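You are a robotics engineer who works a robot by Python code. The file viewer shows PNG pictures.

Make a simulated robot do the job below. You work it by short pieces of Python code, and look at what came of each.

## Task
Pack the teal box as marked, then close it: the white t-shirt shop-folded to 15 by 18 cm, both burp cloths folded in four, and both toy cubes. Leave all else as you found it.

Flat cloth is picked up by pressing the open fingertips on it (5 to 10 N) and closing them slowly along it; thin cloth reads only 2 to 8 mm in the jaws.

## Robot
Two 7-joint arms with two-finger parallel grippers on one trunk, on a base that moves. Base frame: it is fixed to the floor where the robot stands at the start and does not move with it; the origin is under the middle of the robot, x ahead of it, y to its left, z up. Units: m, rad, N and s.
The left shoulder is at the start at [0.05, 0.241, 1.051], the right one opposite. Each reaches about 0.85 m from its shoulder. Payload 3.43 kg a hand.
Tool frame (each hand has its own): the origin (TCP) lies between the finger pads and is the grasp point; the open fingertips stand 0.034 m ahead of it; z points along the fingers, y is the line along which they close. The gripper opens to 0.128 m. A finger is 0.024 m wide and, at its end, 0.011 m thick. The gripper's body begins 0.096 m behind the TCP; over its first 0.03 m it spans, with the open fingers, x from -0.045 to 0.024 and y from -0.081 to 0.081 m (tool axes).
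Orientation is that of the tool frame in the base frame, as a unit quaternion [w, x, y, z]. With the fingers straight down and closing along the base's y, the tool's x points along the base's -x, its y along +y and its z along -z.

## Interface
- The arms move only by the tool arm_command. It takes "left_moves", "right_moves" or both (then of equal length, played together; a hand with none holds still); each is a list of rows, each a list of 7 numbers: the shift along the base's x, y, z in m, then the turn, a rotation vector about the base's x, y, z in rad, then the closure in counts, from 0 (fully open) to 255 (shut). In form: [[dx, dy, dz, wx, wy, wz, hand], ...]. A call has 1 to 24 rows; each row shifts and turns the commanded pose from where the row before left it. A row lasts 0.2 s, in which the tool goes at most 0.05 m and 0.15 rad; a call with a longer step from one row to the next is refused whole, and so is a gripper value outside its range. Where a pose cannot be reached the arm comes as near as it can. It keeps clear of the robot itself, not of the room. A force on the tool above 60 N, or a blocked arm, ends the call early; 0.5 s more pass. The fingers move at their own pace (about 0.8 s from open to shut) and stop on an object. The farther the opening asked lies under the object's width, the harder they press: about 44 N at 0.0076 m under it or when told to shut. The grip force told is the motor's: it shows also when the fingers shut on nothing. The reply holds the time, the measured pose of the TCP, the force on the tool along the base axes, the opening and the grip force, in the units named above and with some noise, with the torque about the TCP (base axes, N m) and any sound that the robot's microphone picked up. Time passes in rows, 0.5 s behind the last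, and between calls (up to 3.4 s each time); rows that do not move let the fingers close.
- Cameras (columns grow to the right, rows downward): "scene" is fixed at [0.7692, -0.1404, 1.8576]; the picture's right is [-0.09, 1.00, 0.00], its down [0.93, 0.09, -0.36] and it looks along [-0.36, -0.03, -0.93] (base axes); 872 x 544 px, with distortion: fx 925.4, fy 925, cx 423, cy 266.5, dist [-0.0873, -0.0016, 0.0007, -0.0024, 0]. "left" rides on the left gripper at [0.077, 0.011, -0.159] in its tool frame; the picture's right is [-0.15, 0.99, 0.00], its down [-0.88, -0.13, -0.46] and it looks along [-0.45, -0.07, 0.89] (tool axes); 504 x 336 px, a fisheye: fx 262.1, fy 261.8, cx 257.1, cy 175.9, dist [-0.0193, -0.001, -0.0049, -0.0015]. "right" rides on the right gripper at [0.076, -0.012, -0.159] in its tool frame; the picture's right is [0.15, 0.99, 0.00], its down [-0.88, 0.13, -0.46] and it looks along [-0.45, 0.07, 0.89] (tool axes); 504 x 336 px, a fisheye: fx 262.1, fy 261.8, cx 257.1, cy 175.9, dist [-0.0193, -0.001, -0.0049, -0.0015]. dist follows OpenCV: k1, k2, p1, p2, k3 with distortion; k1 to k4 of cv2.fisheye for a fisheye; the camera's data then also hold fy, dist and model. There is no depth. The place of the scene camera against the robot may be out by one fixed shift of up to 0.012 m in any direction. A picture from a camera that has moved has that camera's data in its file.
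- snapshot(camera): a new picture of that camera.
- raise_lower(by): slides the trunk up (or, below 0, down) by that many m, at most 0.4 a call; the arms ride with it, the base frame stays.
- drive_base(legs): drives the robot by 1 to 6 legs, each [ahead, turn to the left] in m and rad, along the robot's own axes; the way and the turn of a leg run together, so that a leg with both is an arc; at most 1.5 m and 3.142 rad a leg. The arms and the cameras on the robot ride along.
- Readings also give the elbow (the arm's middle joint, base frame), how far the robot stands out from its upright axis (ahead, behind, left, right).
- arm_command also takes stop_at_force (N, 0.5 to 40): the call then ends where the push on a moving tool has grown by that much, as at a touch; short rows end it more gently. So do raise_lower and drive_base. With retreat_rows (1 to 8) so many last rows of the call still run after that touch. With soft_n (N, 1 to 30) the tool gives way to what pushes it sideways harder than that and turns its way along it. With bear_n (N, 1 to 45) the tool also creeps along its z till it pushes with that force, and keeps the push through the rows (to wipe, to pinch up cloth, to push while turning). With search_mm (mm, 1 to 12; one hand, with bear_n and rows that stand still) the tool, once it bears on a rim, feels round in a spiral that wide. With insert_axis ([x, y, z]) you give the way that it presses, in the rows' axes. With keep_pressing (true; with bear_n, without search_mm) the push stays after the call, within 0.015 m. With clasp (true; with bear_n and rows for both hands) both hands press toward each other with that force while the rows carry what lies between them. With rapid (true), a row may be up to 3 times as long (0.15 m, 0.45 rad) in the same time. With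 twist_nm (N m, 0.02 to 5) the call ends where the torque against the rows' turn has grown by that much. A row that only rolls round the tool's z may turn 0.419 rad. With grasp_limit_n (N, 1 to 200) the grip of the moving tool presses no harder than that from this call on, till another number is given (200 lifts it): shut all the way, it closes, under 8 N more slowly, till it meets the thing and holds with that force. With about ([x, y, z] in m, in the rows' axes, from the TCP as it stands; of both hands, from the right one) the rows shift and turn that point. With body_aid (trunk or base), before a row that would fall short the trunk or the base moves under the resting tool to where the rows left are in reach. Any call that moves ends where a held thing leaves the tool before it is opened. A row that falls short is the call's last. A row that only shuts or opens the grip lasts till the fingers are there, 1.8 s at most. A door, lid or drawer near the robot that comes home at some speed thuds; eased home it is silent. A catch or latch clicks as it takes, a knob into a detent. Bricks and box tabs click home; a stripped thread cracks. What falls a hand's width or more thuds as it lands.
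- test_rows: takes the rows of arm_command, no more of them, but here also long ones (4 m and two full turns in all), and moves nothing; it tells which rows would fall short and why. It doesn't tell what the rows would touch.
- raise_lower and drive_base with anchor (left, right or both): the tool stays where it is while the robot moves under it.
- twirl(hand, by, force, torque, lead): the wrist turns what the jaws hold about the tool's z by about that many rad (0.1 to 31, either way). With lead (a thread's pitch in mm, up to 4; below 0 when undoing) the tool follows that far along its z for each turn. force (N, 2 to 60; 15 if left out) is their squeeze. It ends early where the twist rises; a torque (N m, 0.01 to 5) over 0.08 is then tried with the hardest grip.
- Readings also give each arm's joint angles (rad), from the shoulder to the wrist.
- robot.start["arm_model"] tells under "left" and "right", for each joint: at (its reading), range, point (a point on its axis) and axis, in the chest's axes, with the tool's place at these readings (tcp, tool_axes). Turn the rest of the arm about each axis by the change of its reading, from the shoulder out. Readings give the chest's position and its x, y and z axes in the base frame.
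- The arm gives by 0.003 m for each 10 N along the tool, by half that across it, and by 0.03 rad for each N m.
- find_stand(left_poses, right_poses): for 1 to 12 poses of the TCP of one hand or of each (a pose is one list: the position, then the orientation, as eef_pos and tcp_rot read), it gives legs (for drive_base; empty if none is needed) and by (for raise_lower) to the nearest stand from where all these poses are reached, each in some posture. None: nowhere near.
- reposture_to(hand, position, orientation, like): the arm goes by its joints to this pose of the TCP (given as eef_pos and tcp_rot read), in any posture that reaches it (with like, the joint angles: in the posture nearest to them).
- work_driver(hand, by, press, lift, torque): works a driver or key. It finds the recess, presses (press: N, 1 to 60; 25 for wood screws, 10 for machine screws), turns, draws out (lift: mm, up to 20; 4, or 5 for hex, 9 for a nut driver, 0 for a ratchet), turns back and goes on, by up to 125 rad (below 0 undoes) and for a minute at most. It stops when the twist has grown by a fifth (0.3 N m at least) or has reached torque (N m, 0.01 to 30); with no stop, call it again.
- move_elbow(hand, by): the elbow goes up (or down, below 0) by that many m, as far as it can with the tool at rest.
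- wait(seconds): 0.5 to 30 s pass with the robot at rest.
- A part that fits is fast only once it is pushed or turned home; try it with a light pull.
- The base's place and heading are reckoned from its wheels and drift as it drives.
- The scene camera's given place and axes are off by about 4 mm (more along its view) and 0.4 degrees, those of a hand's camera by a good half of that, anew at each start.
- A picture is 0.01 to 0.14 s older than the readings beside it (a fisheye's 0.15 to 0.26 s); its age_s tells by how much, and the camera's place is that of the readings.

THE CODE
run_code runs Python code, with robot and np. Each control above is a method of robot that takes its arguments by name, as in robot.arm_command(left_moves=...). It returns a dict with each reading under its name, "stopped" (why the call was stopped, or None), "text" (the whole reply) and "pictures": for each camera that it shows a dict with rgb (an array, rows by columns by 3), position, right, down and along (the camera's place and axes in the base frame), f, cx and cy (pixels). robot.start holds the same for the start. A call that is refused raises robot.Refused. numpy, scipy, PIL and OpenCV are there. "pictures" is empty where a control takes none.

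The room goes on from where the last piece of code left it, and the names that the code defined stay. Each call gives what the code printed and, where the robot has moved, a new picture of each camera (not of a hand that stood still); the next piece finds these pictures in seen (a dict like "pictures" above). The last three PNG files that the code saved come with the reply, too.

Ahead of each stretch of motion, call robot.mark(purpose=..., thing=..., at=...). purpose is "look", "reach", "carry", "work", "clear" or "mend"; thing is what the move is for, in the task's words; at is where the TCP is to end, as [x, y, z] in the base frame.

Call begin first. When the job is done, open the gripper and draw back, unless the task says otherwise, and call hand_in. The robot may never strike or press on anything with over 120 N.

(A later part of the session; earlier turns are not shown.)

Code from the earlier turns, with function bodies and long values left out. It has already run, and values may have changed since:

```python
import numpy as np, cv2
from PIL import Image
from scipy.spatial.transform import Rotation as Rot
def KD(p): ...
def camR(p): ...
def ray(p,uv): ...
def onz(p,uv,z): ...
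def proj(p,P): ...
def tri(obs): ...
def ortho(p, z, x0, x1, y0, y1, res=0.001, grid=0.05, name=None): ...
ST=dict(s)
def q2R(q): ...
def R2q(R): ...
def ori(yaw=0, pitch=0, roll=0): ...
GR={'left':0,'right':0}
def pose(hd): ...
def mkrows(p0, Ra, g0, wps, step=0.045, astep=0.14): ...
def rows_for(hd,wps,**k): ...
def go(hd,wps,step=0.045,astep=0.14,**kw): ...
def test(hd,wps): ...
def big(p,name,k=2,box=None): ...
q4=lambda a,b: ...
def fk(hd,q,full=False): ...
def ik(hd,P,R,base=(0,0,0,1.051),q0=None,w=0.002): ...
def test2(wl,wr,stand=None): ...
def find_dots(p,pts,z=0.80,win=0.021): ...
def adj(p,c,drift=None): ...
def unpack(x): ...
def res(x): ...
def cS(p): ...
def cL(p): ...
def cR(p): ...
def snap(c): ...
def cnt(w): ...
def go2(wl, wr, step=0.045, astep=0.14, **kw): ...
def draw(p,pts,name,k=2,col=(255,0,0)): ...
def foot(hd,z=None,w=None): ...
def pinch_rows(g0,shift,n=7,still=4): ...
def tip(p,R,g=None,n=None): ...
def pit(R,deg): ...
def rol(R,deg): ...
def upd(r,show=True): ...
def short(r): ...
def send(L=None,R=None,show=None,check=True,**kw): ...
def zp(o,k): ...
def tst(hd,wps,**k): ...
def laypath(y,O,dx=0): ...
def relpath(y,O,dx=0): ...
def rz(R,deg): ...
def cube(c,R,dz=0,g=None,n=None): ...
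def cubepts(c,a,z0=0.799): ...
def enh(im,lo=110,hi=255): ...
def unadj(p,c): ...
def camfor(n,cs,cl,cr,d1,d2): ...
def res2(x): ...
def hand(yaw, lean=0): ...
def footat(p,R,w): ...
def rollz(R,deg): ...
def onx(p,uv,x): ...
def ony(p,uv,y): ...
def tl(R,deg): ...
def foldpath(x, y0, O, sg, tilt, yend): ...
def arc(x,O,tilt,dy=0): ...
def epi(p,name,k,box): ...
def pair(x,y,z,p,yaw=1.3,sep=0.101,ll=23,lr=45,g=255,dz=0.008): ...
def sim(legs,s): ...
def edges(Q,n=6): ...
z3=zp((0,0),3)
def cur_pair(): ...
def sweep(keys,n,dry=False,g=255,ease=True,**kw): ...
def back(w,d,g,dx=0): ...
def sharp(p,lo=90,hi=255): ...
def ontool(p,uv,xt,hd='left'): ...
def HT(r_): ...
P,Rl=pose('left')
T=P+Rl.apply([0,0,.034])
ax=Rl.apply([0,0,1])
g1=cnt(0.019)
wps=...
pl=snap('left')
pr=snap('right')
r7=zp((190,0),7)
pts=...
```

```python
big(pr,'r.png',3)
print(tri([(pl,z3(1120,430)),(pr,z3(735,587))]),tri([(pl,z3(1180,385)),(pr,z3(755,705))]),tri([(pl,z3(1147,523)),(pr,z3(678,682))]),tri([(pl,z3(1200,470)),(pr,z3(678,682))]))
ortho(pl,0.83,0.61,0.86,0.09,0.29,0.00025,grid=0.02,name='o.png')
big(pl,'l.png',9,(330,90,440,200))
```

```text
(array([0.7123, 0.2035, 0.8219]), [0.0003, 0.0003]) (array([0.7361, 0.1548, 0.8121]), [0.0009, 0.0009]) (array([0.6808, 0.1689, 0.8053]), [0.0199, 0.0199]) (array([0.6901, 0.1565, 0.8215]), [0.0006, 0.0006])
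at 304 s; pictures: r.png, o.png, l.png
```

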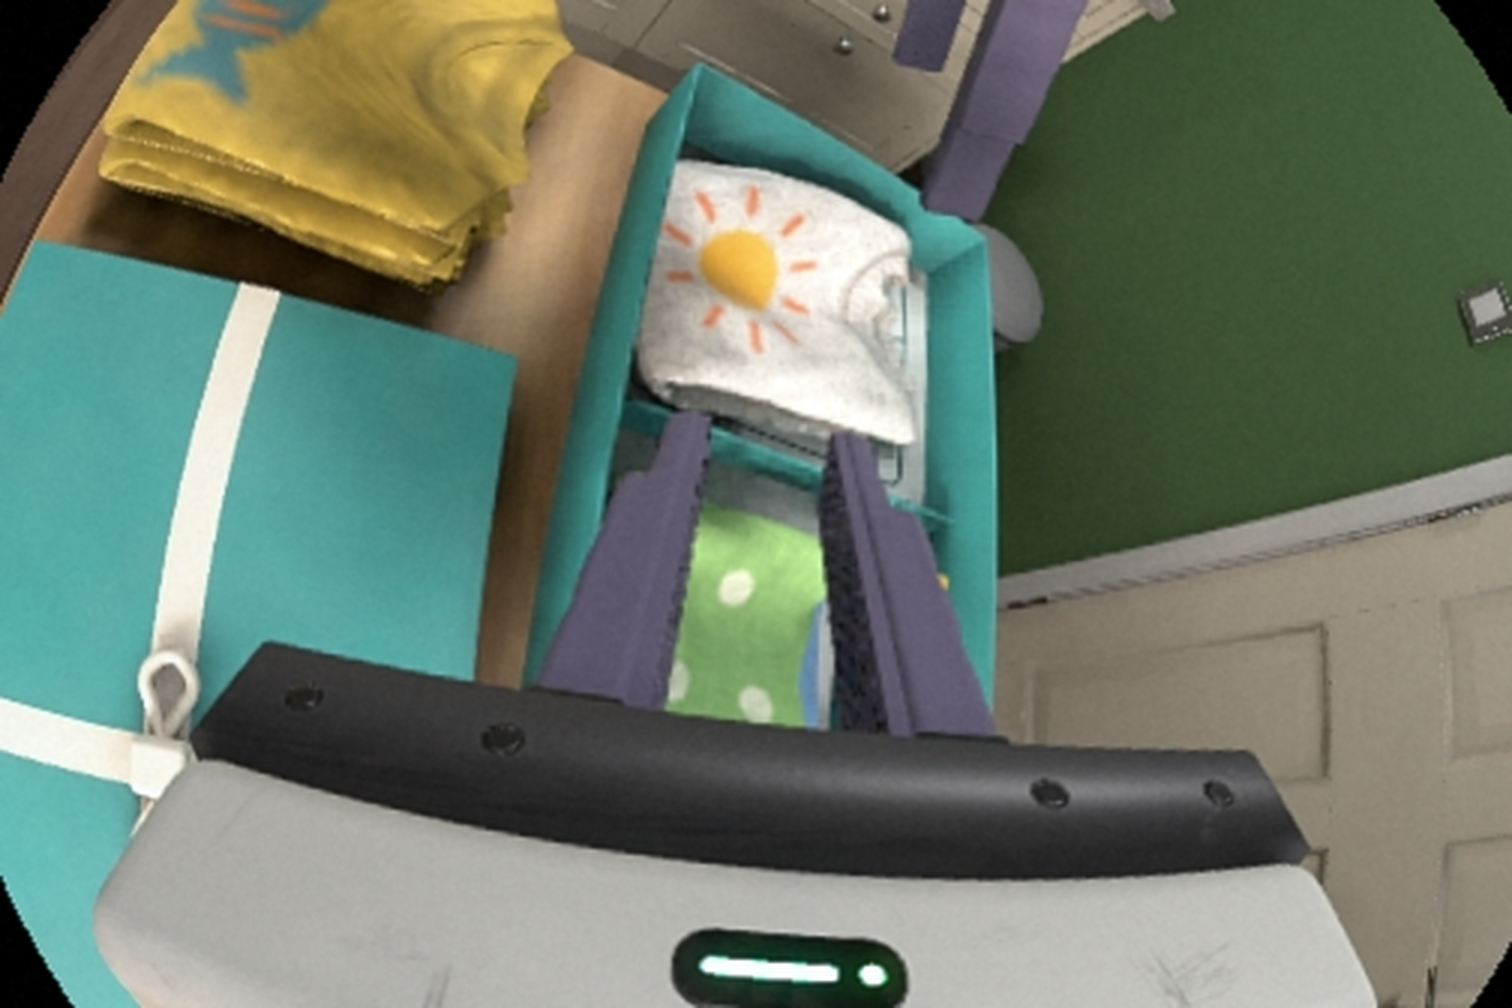

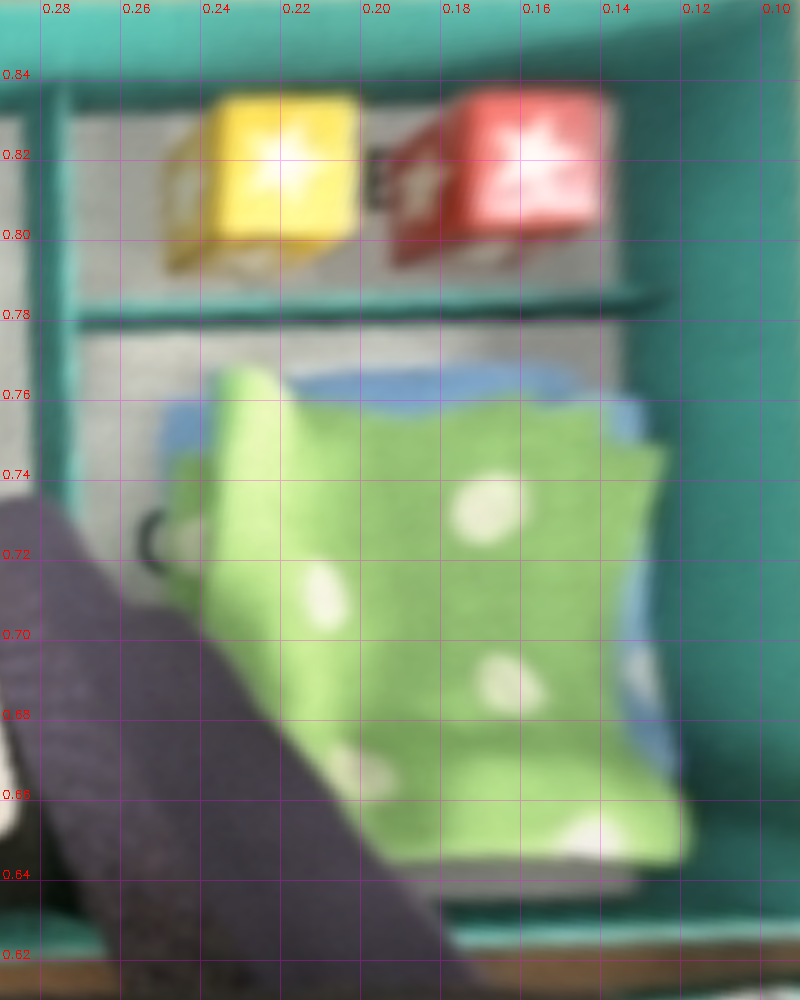

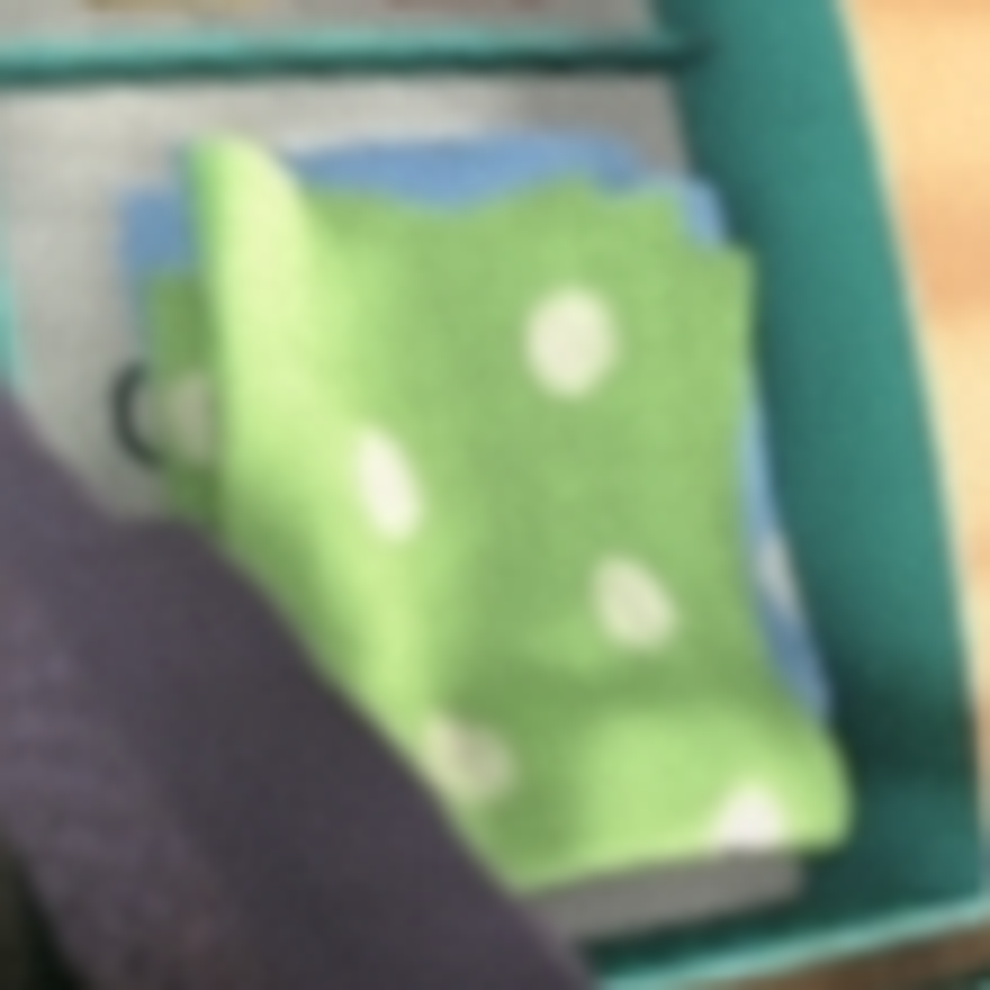

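```python
g0=GR['left']; gp=cnt(0.092)
def HY(yaw,r_=-2): return Rot.from_euler('z',yaw,degrees=True)*rol(hand(180,26),-r_)
wps=[tip([0.716,0.364,0.87],HY(11),gp,3),tip([0.720,0.370,0.824],HY(11),gp,4)]
print(tst('left',wps+[tip([0.724,0.368,0.815],HY(1.3),gp)]))
robot.mark(purpose='mend',thing='white t-shirt',at=[float(v) for v in tip([0.724,0.368,0.82],HY(1.3))[0]])
r=go('left',wps)
if not r['stopped']:
    P,Rl=pose('left')
    rows=[[0]*6+[gp]]*3+[[0.005/5,-0.001/5,0,0,0,float(np.radians(-9.7)/5),gp]]*5+[[0]*6+[gp]]
    r=send(L=rows,bear_n=5,about=[float(v) for v in Rl.apply([0,0,0.034])]) if False else None
    off=Rl.apply([0,0,0.034]); d=np.array([0.005,-0.001,0])+off-Rot.from_euler('z',-9.7,degrees=True).apply(off)
    rows=[[0]*6+[gp]]*3+[[float(d[0]/5),float(d[1]/5),0,0,0,float(np.radians(-9.7)/5),gp]]*5+[[0]*6+[gp]]
    r=send(L=rows,bear_n=5)
    P,Rl=pose('left'); T=P+Rl.apply([0,0,.034]); print(T)
    r=go('left',[tip(T+[0,0,0.03],Rl,gp,2),tip([0.70,0.36,0.93],Rl,cnt(0.115),3)])
pl=snap('left'); pr=snap('right')
big(pl,'l.png',3); big(sharp(pr,20,260),'r.png',7,(190,0,350,175))
ortho(sharp(pl,40,275),0.82,0.62,0.86,0.25,0.48,0.00025,grid=0.02,name='o.png')
```

```text
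(9, 'every row is in reach')
t 306.1 stopped: None
  left [0.7059, 0.3663, 0.8546] [-0.035, 0.97, 0.09, 0.222] F [-2.0, -1.4, 2.5] w 0.0922 g 0.0
t 308.2 stopped: None
  left [0.7116, 0.3684, 0.8523] [-0.018, 0.974, 0.009, 0.224] F [-2.0, -1.5, 1.7] w 0.0922 g 0.2
[0.7264 0.3697 0.8217]
t 309.6 stopped: None
  left [0.6851, 0.3582, 0.9595] [-0.017, 0.974, 0.006, 0.224] F [-0.1, 0.2, -0.3] w 0.1151 g 0.0
at 310 s; pictures: scene, left, l.png, r.png, o.png
```

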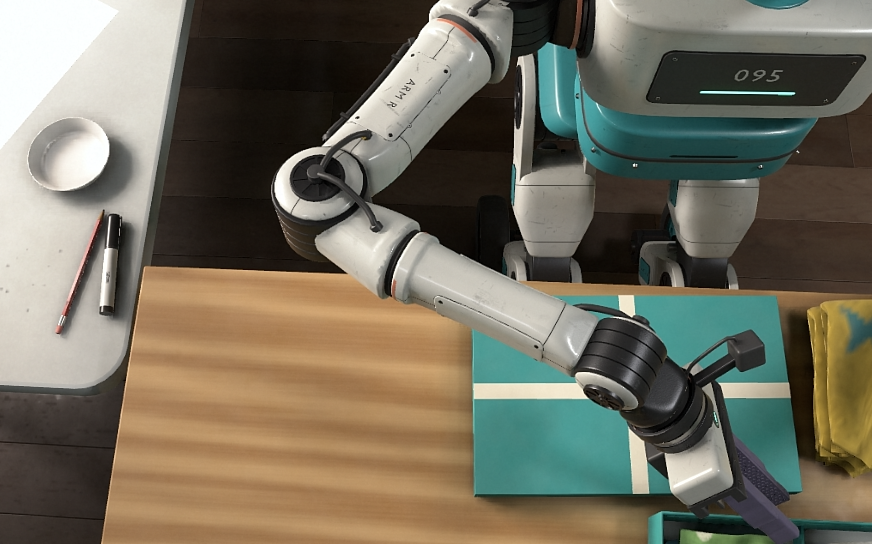

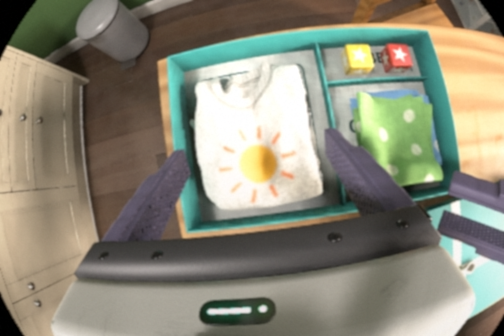

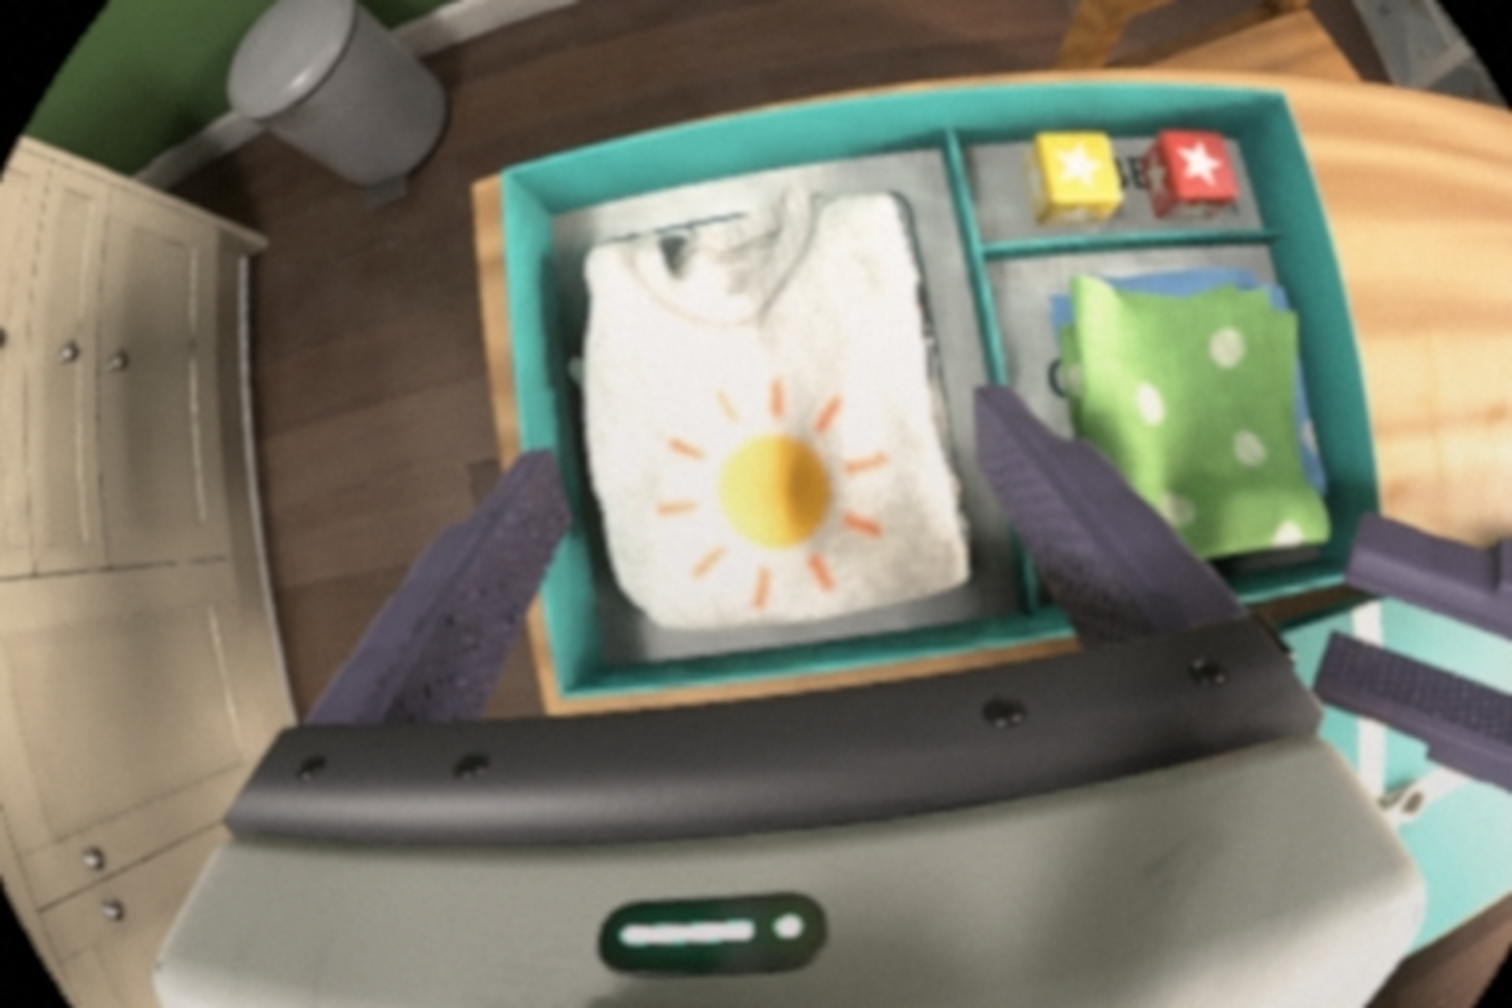

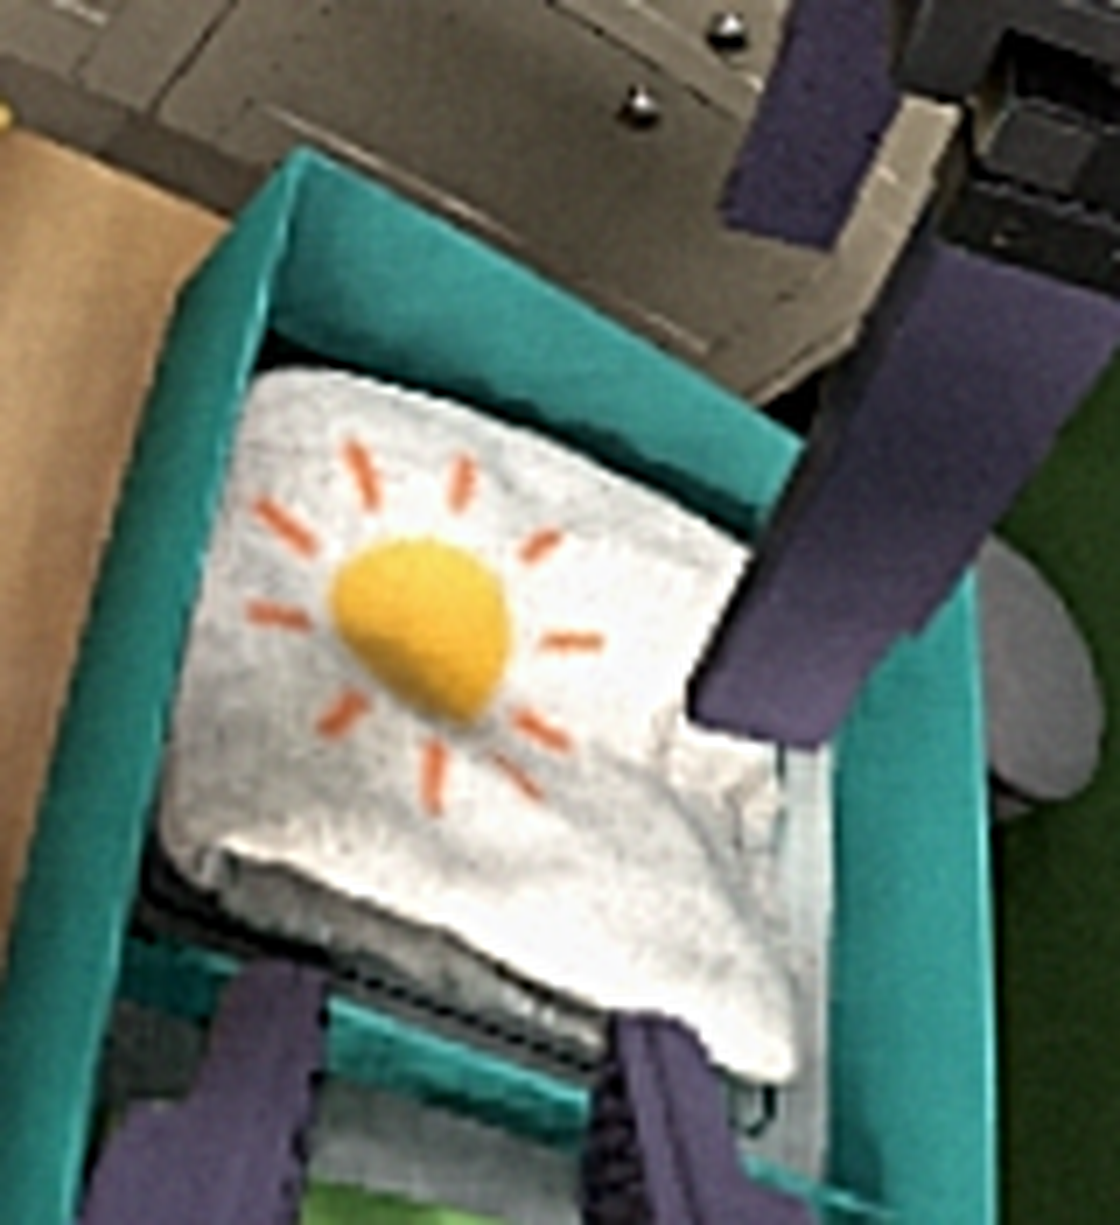

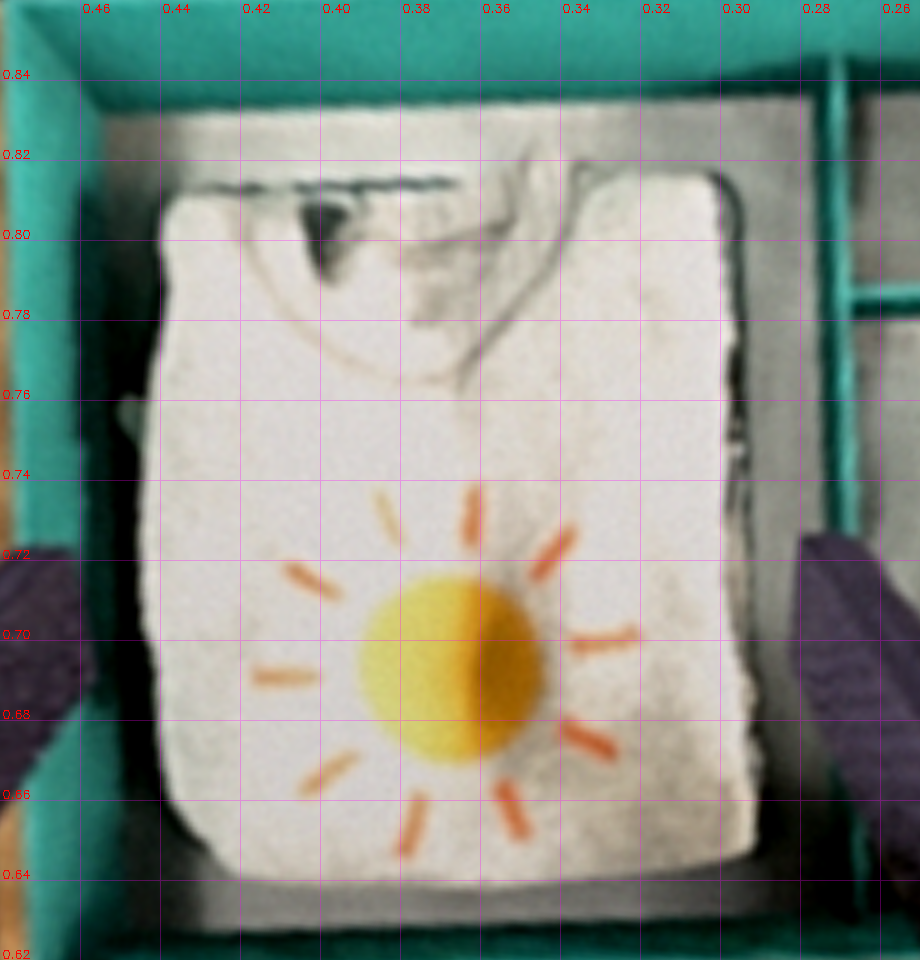

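```python
pts={'ray+y':((677,509),(462,482)),'ray far+y':((686,450),(540,545)),'ray far+y2':((728,405),(572,641)),'ray far':((779,398),(543,730)),'ray far-y':((827,413),(518,778)),'ray -y':((866,465),(433,779)),'ray near-y':((862,525),(342,716)),'ray near':((821,574),(279,615)),'ray near2':((762,589),(287,528)),'ray near+y':((709,563),(363,475))}
for k,(a_,b_) in pts.items(): print(k,tri([(pl,z3(*a_)),(pr,r7(*b_))]))
# box corners
for nm,a_,b_ in [('NL',(560,693),(697,64)),('FL',(501,171),(986,232))]:
    print(nm,tri([(pl,z3(*a_)),(pr,z3(*b_))]))
print(onz(pl,z3(1285,91),0.857))
KN=np.array([0.4942,0.0769,0.826]); BC=np.array([0.736,0.287,0.87])
for L in (30,40,50):
  for hd_ in (0.094,0.2,0.3,0.4):
    H1=hand(-85,L);H2=hand(-88.7,L)
    print('right',L,hd_,end=': ');test2(None,[tip(KN+[0,0,0.06],H1,100),tip(KN,H1,100),tip(KN+[0,0,0.08],H1,100),tip(BC+[0,0,0.04],H2,100),tip(BC,H2,100)],(0.075,0.1367,hd_))
```

```text
ray+y (array([0.6898, 0.405 , 0.8359]), [0.0001, 0.0001])
ray far+y (array([0.7126, 0.3987, 0.8366]), [0.0001, 0.0001])
ray far+y2 (array([0.7286, 0.381 , 0.8313]), [0.0004, 0.0004])
ray far (array([0.7304, 0.361 , 0.8212]), [0.0004, 0.0004])
ray far-y (array([0.7218, 0.3417, 0.8256]), [0.0003, 0.0003])
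ray -y (array([0.6988, 0.3287, 0.8286]), [0.0002, 0.0002])
ray near-y (array([0.6751, 0.3331, 0.8287]), [0.0, 0.0])
ray near (array([0.6571, 0.3517, 0.8268]), [0.0002, 0.0002])
ray near2 (array([0.654 , 0.3758, 0.8263]), [0.0004, 0.0004])
ray near+y (array([0.6668, 0.3954, 0.832 ]), [0.0, 0.0])
NL (array([0.6222, 0.4578, 0.8554]), [0.0007, 0.0007])
FL (array([0.8353, 0.4608, 0.8649]), [0.0018, 0.0018])
[[0.8507 0.1098 0.857 ]]
right 30 0.094: right hand would fall short: row 4, 5 (row 4: the arm is stretched; short by 0.04 m and 0.0 rad; no clear posture reaches the last pose from here; it does with the base 0.1 m ahead and 0.0 to the left; it does with the tool turned by [0.384, -0.314, -0.175] rad about the base axes; with body_aid the robot looks for a place from which the rows are in reach)
right 30 0.2: right hand would fall short: row 4, 5 (row 4: the arm is stretched; short by 0.011 m and 0.0 rad; no clear posture reaches the last pose from here; it does with the base 0.1 m ahead and 0.0 to the left; it does with the tool turned by [0.175, -0.175, -0.087] rad about the base axes; with body_aid the robot looks for a place from which the rows are in reach)
right 30 0.3: every row is in reach
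right 30 0.4: every row is in reach
right 40 0.094: right hand would fall short: row 4, 5 (row 4: the arm is stretched; short by 0.022 m and 0.0 rad; no clear posture reaches the last pose from here; it does with the base 0.1 m ahead and 0.0 to the left; it does with the tool turned by [0.384, -0.279, -0.227] rad about the base axes; with body_aid the robot looks for a place from which the rows are in reach)
right 40 0.2: every row is in reach
right 40 0.3: every row is in reach
right 40 0.4: every row is in reach
right 50 0.094: right hand would fall short: row 4, 5 (row 4: the arm is stretched; short by 0.008 m and 0.0 rad; no clear posture reaches the last pose from here; it does with the base 0.1 m ahead and 0.0 to the left; it does with the tool turned by [0.0, -0.175, -0.192] rad about the base axes; with body_aid the robot looks for a place from which the rows are in reach)
right 50 0.2: every row is in reach
right 50 0.3: every row is in reach
right 50 0.4: every row is in reach
at 310 s; pictures: scene
```

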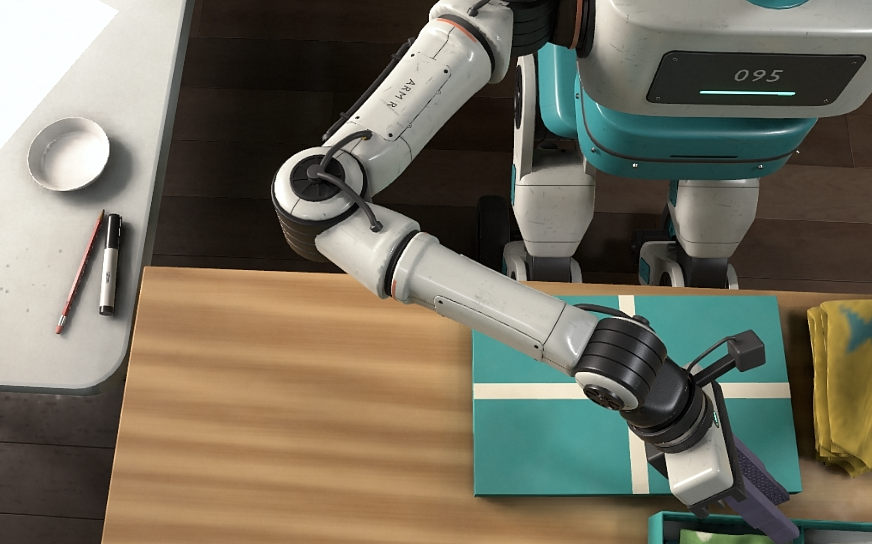

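```python
for z in (0.82,0.83,0.84,0.85):
    print(z,'L',[onz(pl,z3(*u),z)[0,:2].round(3).tolist() for u in [(1085,280),(1088,350),(1105,410)]],'R',[onz(pr,z3(*u),z)[0,:2].round(3).tolist() for u in [(705,503),(770,517),(822,535)]])
ps=snap('scene')
big(ps,'s.png',6,(630,490,872,544))
Image.fromarray(robot.start['pictures']['scene']['rgb'][360:420,585:685]).resize((1200,720),Image.BICUBIC).save('k.png')
big(pr,'r.png',10,(25,200,90,290))
```

```text
0.82 L [[0.769, 0.223], [0.738, 0.227], [0.712, 0.224]] R [[0.691, 0.238], [0.727, 0.242], [0.759, 0.242]]
0.83 L [[0.766, 0.227], [0.736, 0.231], [0.711, 0.227]] R [[0.686, 0.234], [0.72, 0.238], [0.751, 0.238]]
0.84 L [[0.764, 0.23], [0.735, 0.234], [0.71, 0.231]] R [[0.681, 0.229], [0.714, 0.233], [0.744, 0.234]]
0.85 L [[0.761, 0.234], [0.733, 0.238], [0.709, 0.234]] R [[0.675, 0.225], [0.707, 0.229], [0.736, 0.229]]
at 310 s; pictures: s.png, k.png, r.png
```

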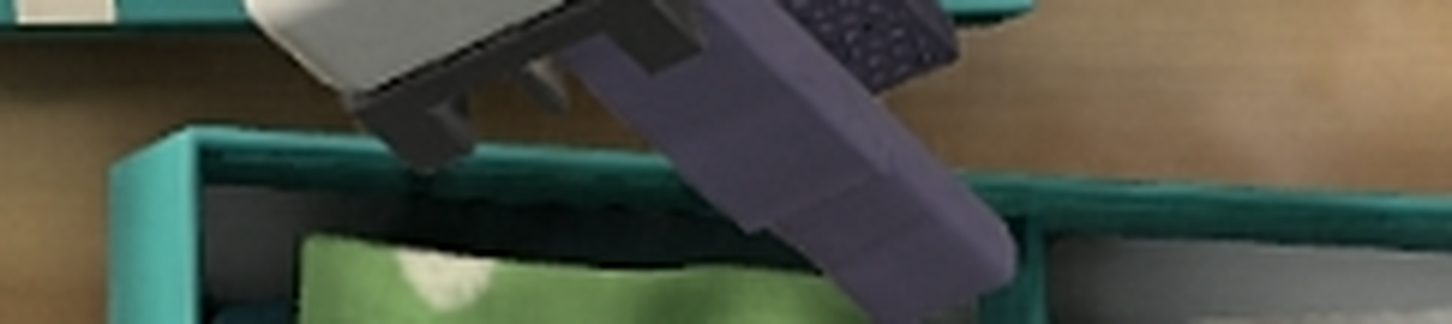

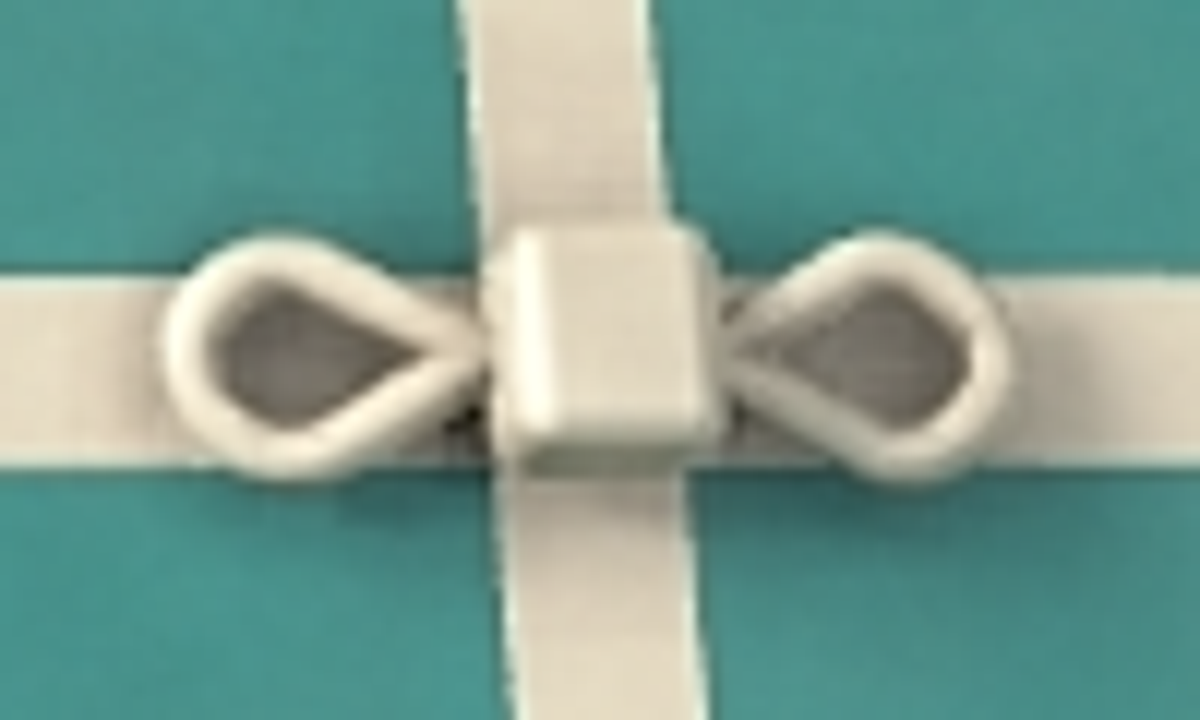

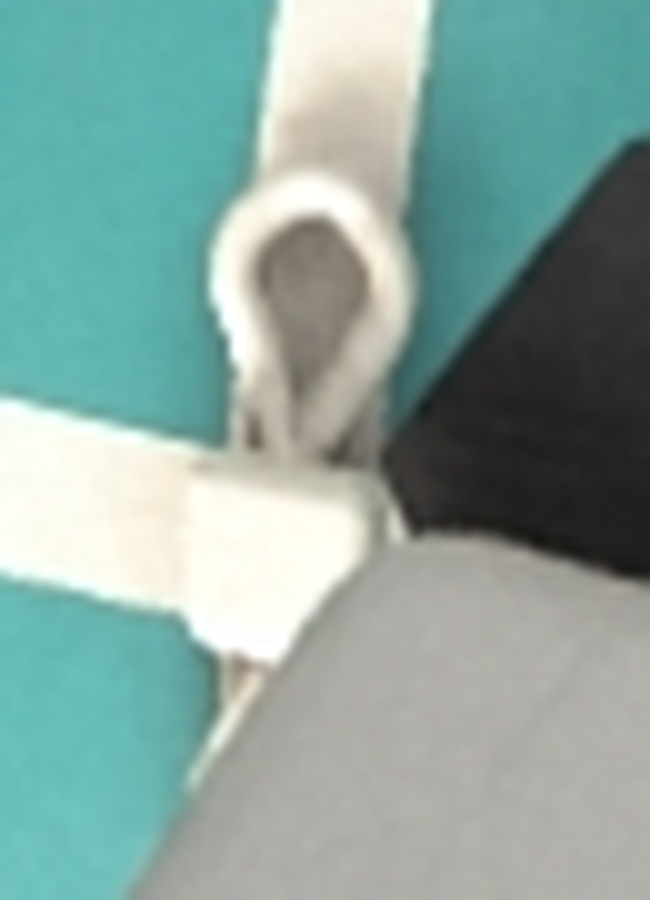

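```python
pl_prev,pr_prev=pl,pr
robot.mark(purpose='reach',thing='lid of the teal box',at=[0.494,0.056,0.852])
r=upd(robot.drive_base(legs=[[0,0.2]],anchor='right'))
print(ST['robot x, y, heading'])
pl=snap('left'); pr=snap('right'); ps=snap('scene')
BOX=np.array([[0.630,0.107,0.857],[0.8502,0.111,0.857],[0.8418,0.4631,0.857],[0.6222,0.459,0.857]])
LID=np.array([[0.396,-0.115,0.817],[0.627,-0.095,0.817],[0.593,0.271,0.817],[0.3625,0.251,0.817]])
pts=edges(BOX)+edges(LID)+[[0.4942,0.0769,0.837]]
draw(pl,pts,'l.png',3);draw(pr,pts,'r.png',3)
```

```text
t 312.1 stopped: None
  left [0.6298, 0.4741, 0.959] [-0.039, 0.969, 0.104, 0.22] F [-3.2, 0.4, -0.6] w 0.1151 g 0.0
  right [0.6277, 0.1754, 0.9704] [-0.099, 0.552, 0.708, 0.43] F [0.5, 2.1, 0.7] w 0.0304 g 0.0
[0.0741, 0.1349, 0.296]
at 312 s; pictures: scene, left, l.png, r.png
```

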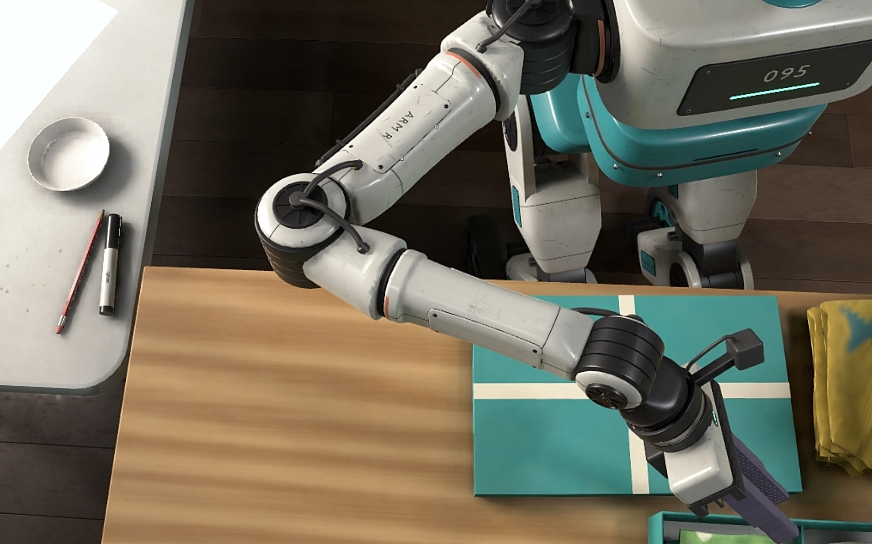

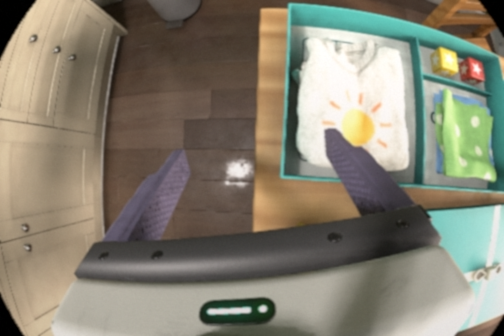

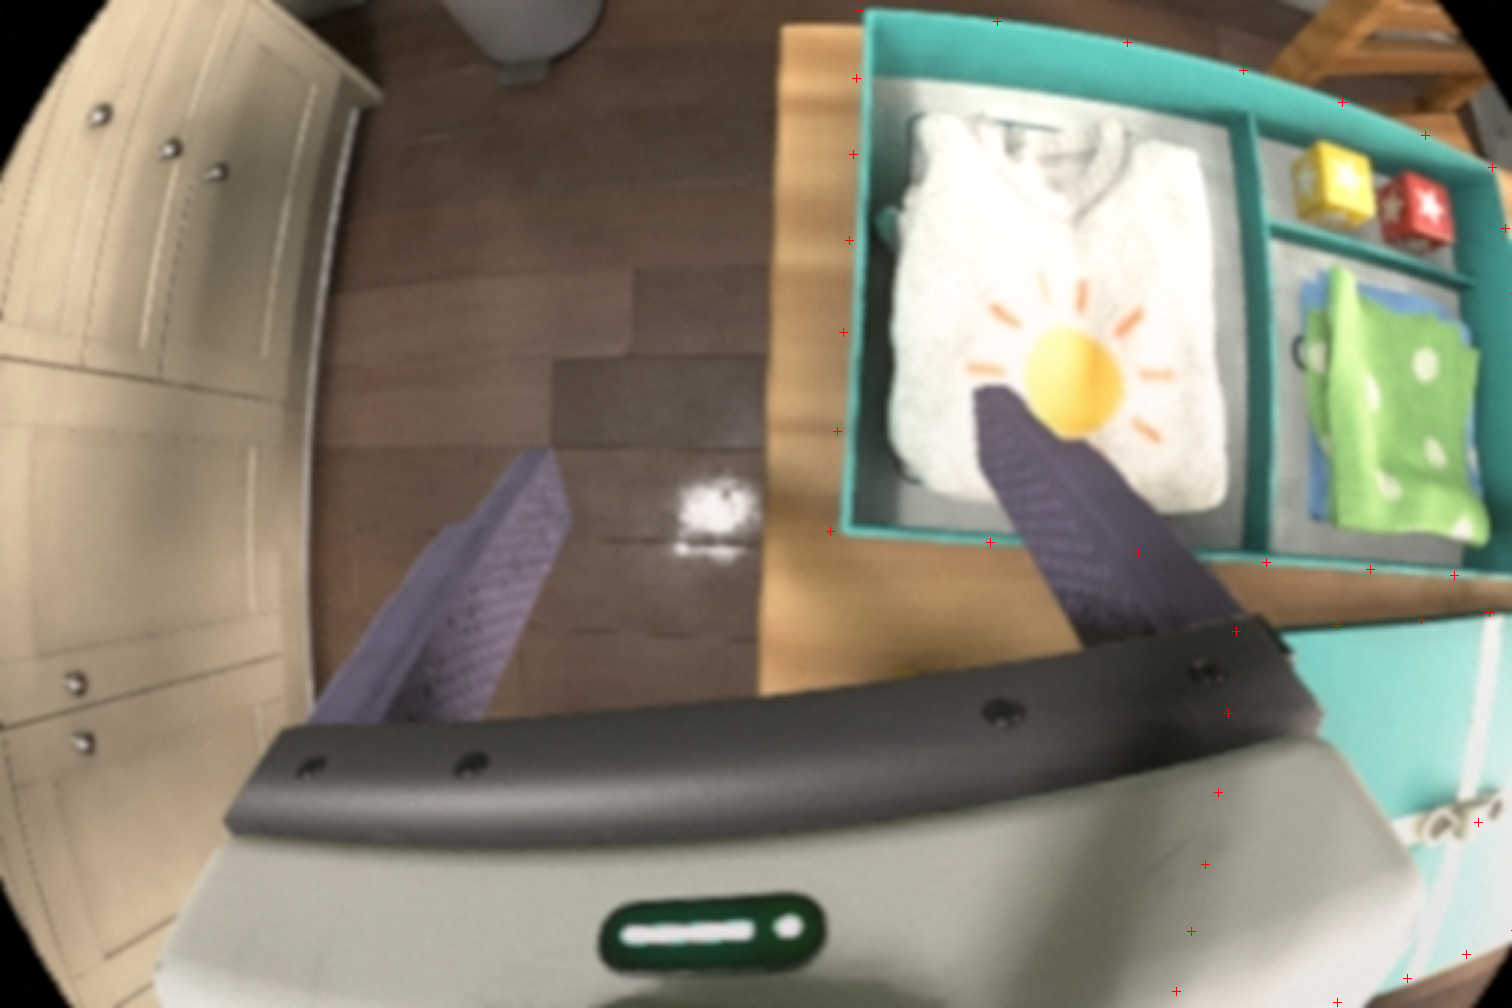

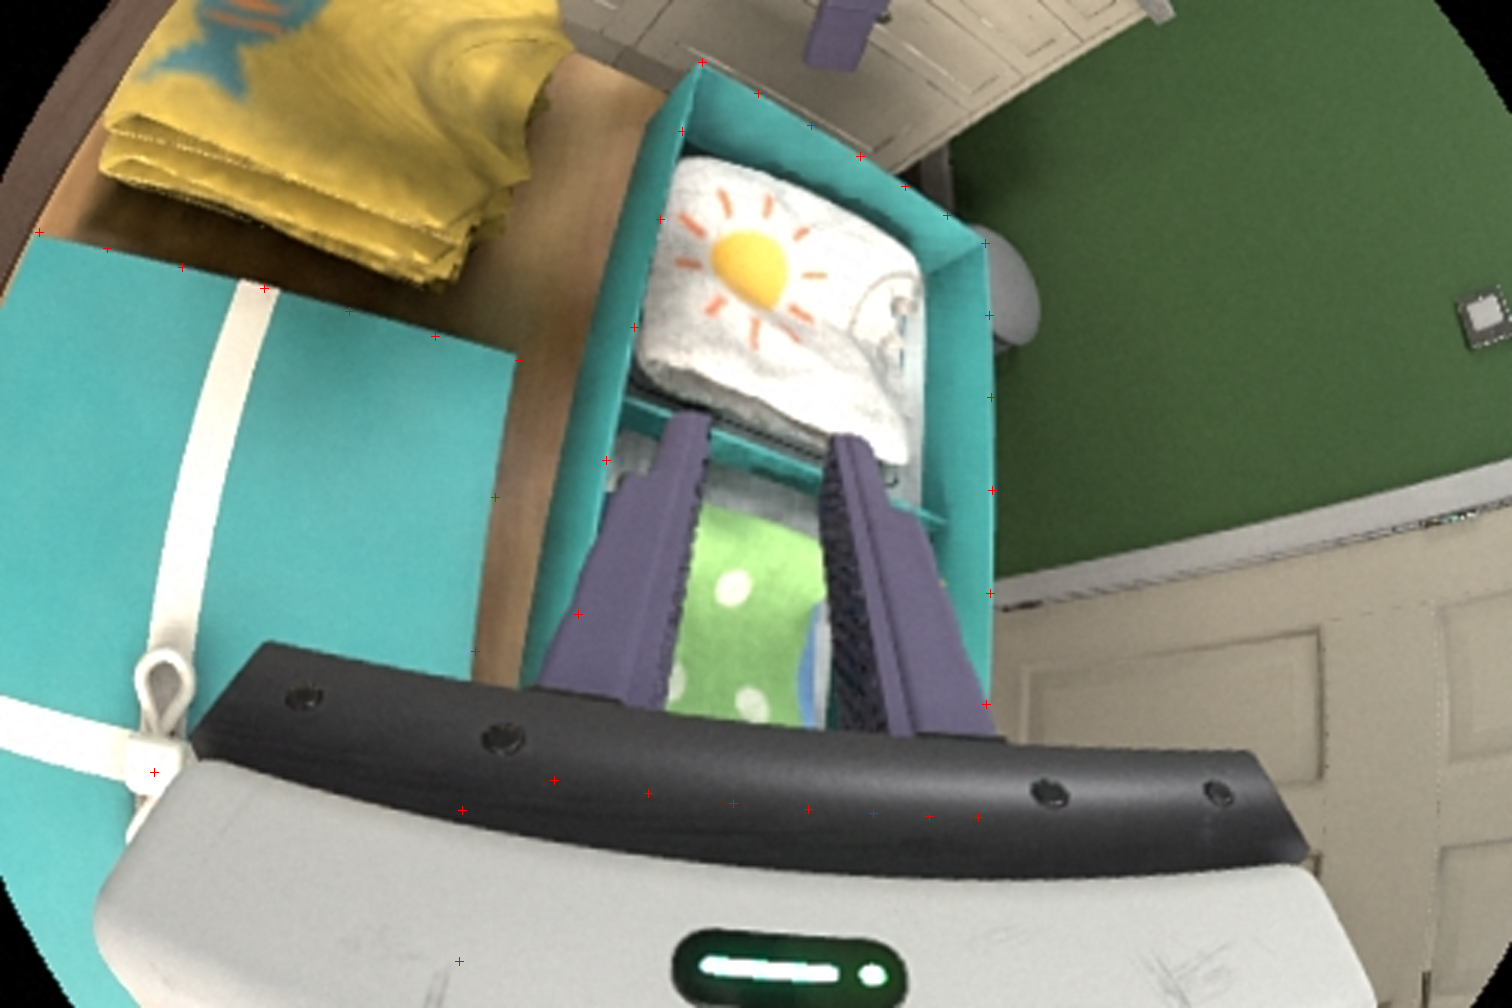

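```python
pl_a,pr_a=pl,pr
HK=hand(-84.8,38)
KN=np.array([0.4935,0.0765,0.826])
P,Rl=pose('left'); T=P+Rl.apply([0,0,.034])
axk=HK.apply([0,0,1])
wr=[tip(KN+[0,0.008,0]-axk*0.06,HK,cnt(0.045))]; wl=[tip(T+[0,0.015,0.05],Rl,GR['left'])]
go2(wl,wr,step=0.035,astep=0.1,dry=True)
r=go2(wl,wr,step=0.035,astep=0.1)
pl=snap('left'); pr=snap('right'); ps=snap('scene')
pts=edges(BOX)+edges(LID)+[[0.4942,0.0769,0.837]]
draw(pl,pts,'l.png',3);draw(pr,pts,'r.png',3)
```

```text
6 every row is in reach
t 313.9 stopped: None
  left [0.6295, 0.4889, 1.0091] [-0.039, 0.969, 0.104, 0.221] F [0.3, -0.4, -1.9] w 0.1151 g 0.1
  right [0.4982, 0.027, 0.9004] [-0.242, 0.636, 0.698, 0.221] F [-0.5, -0.5, -0.1] w 0.0456 g 0.1
at 314 s; pictures: scene, right, left, l.png, r.png
```

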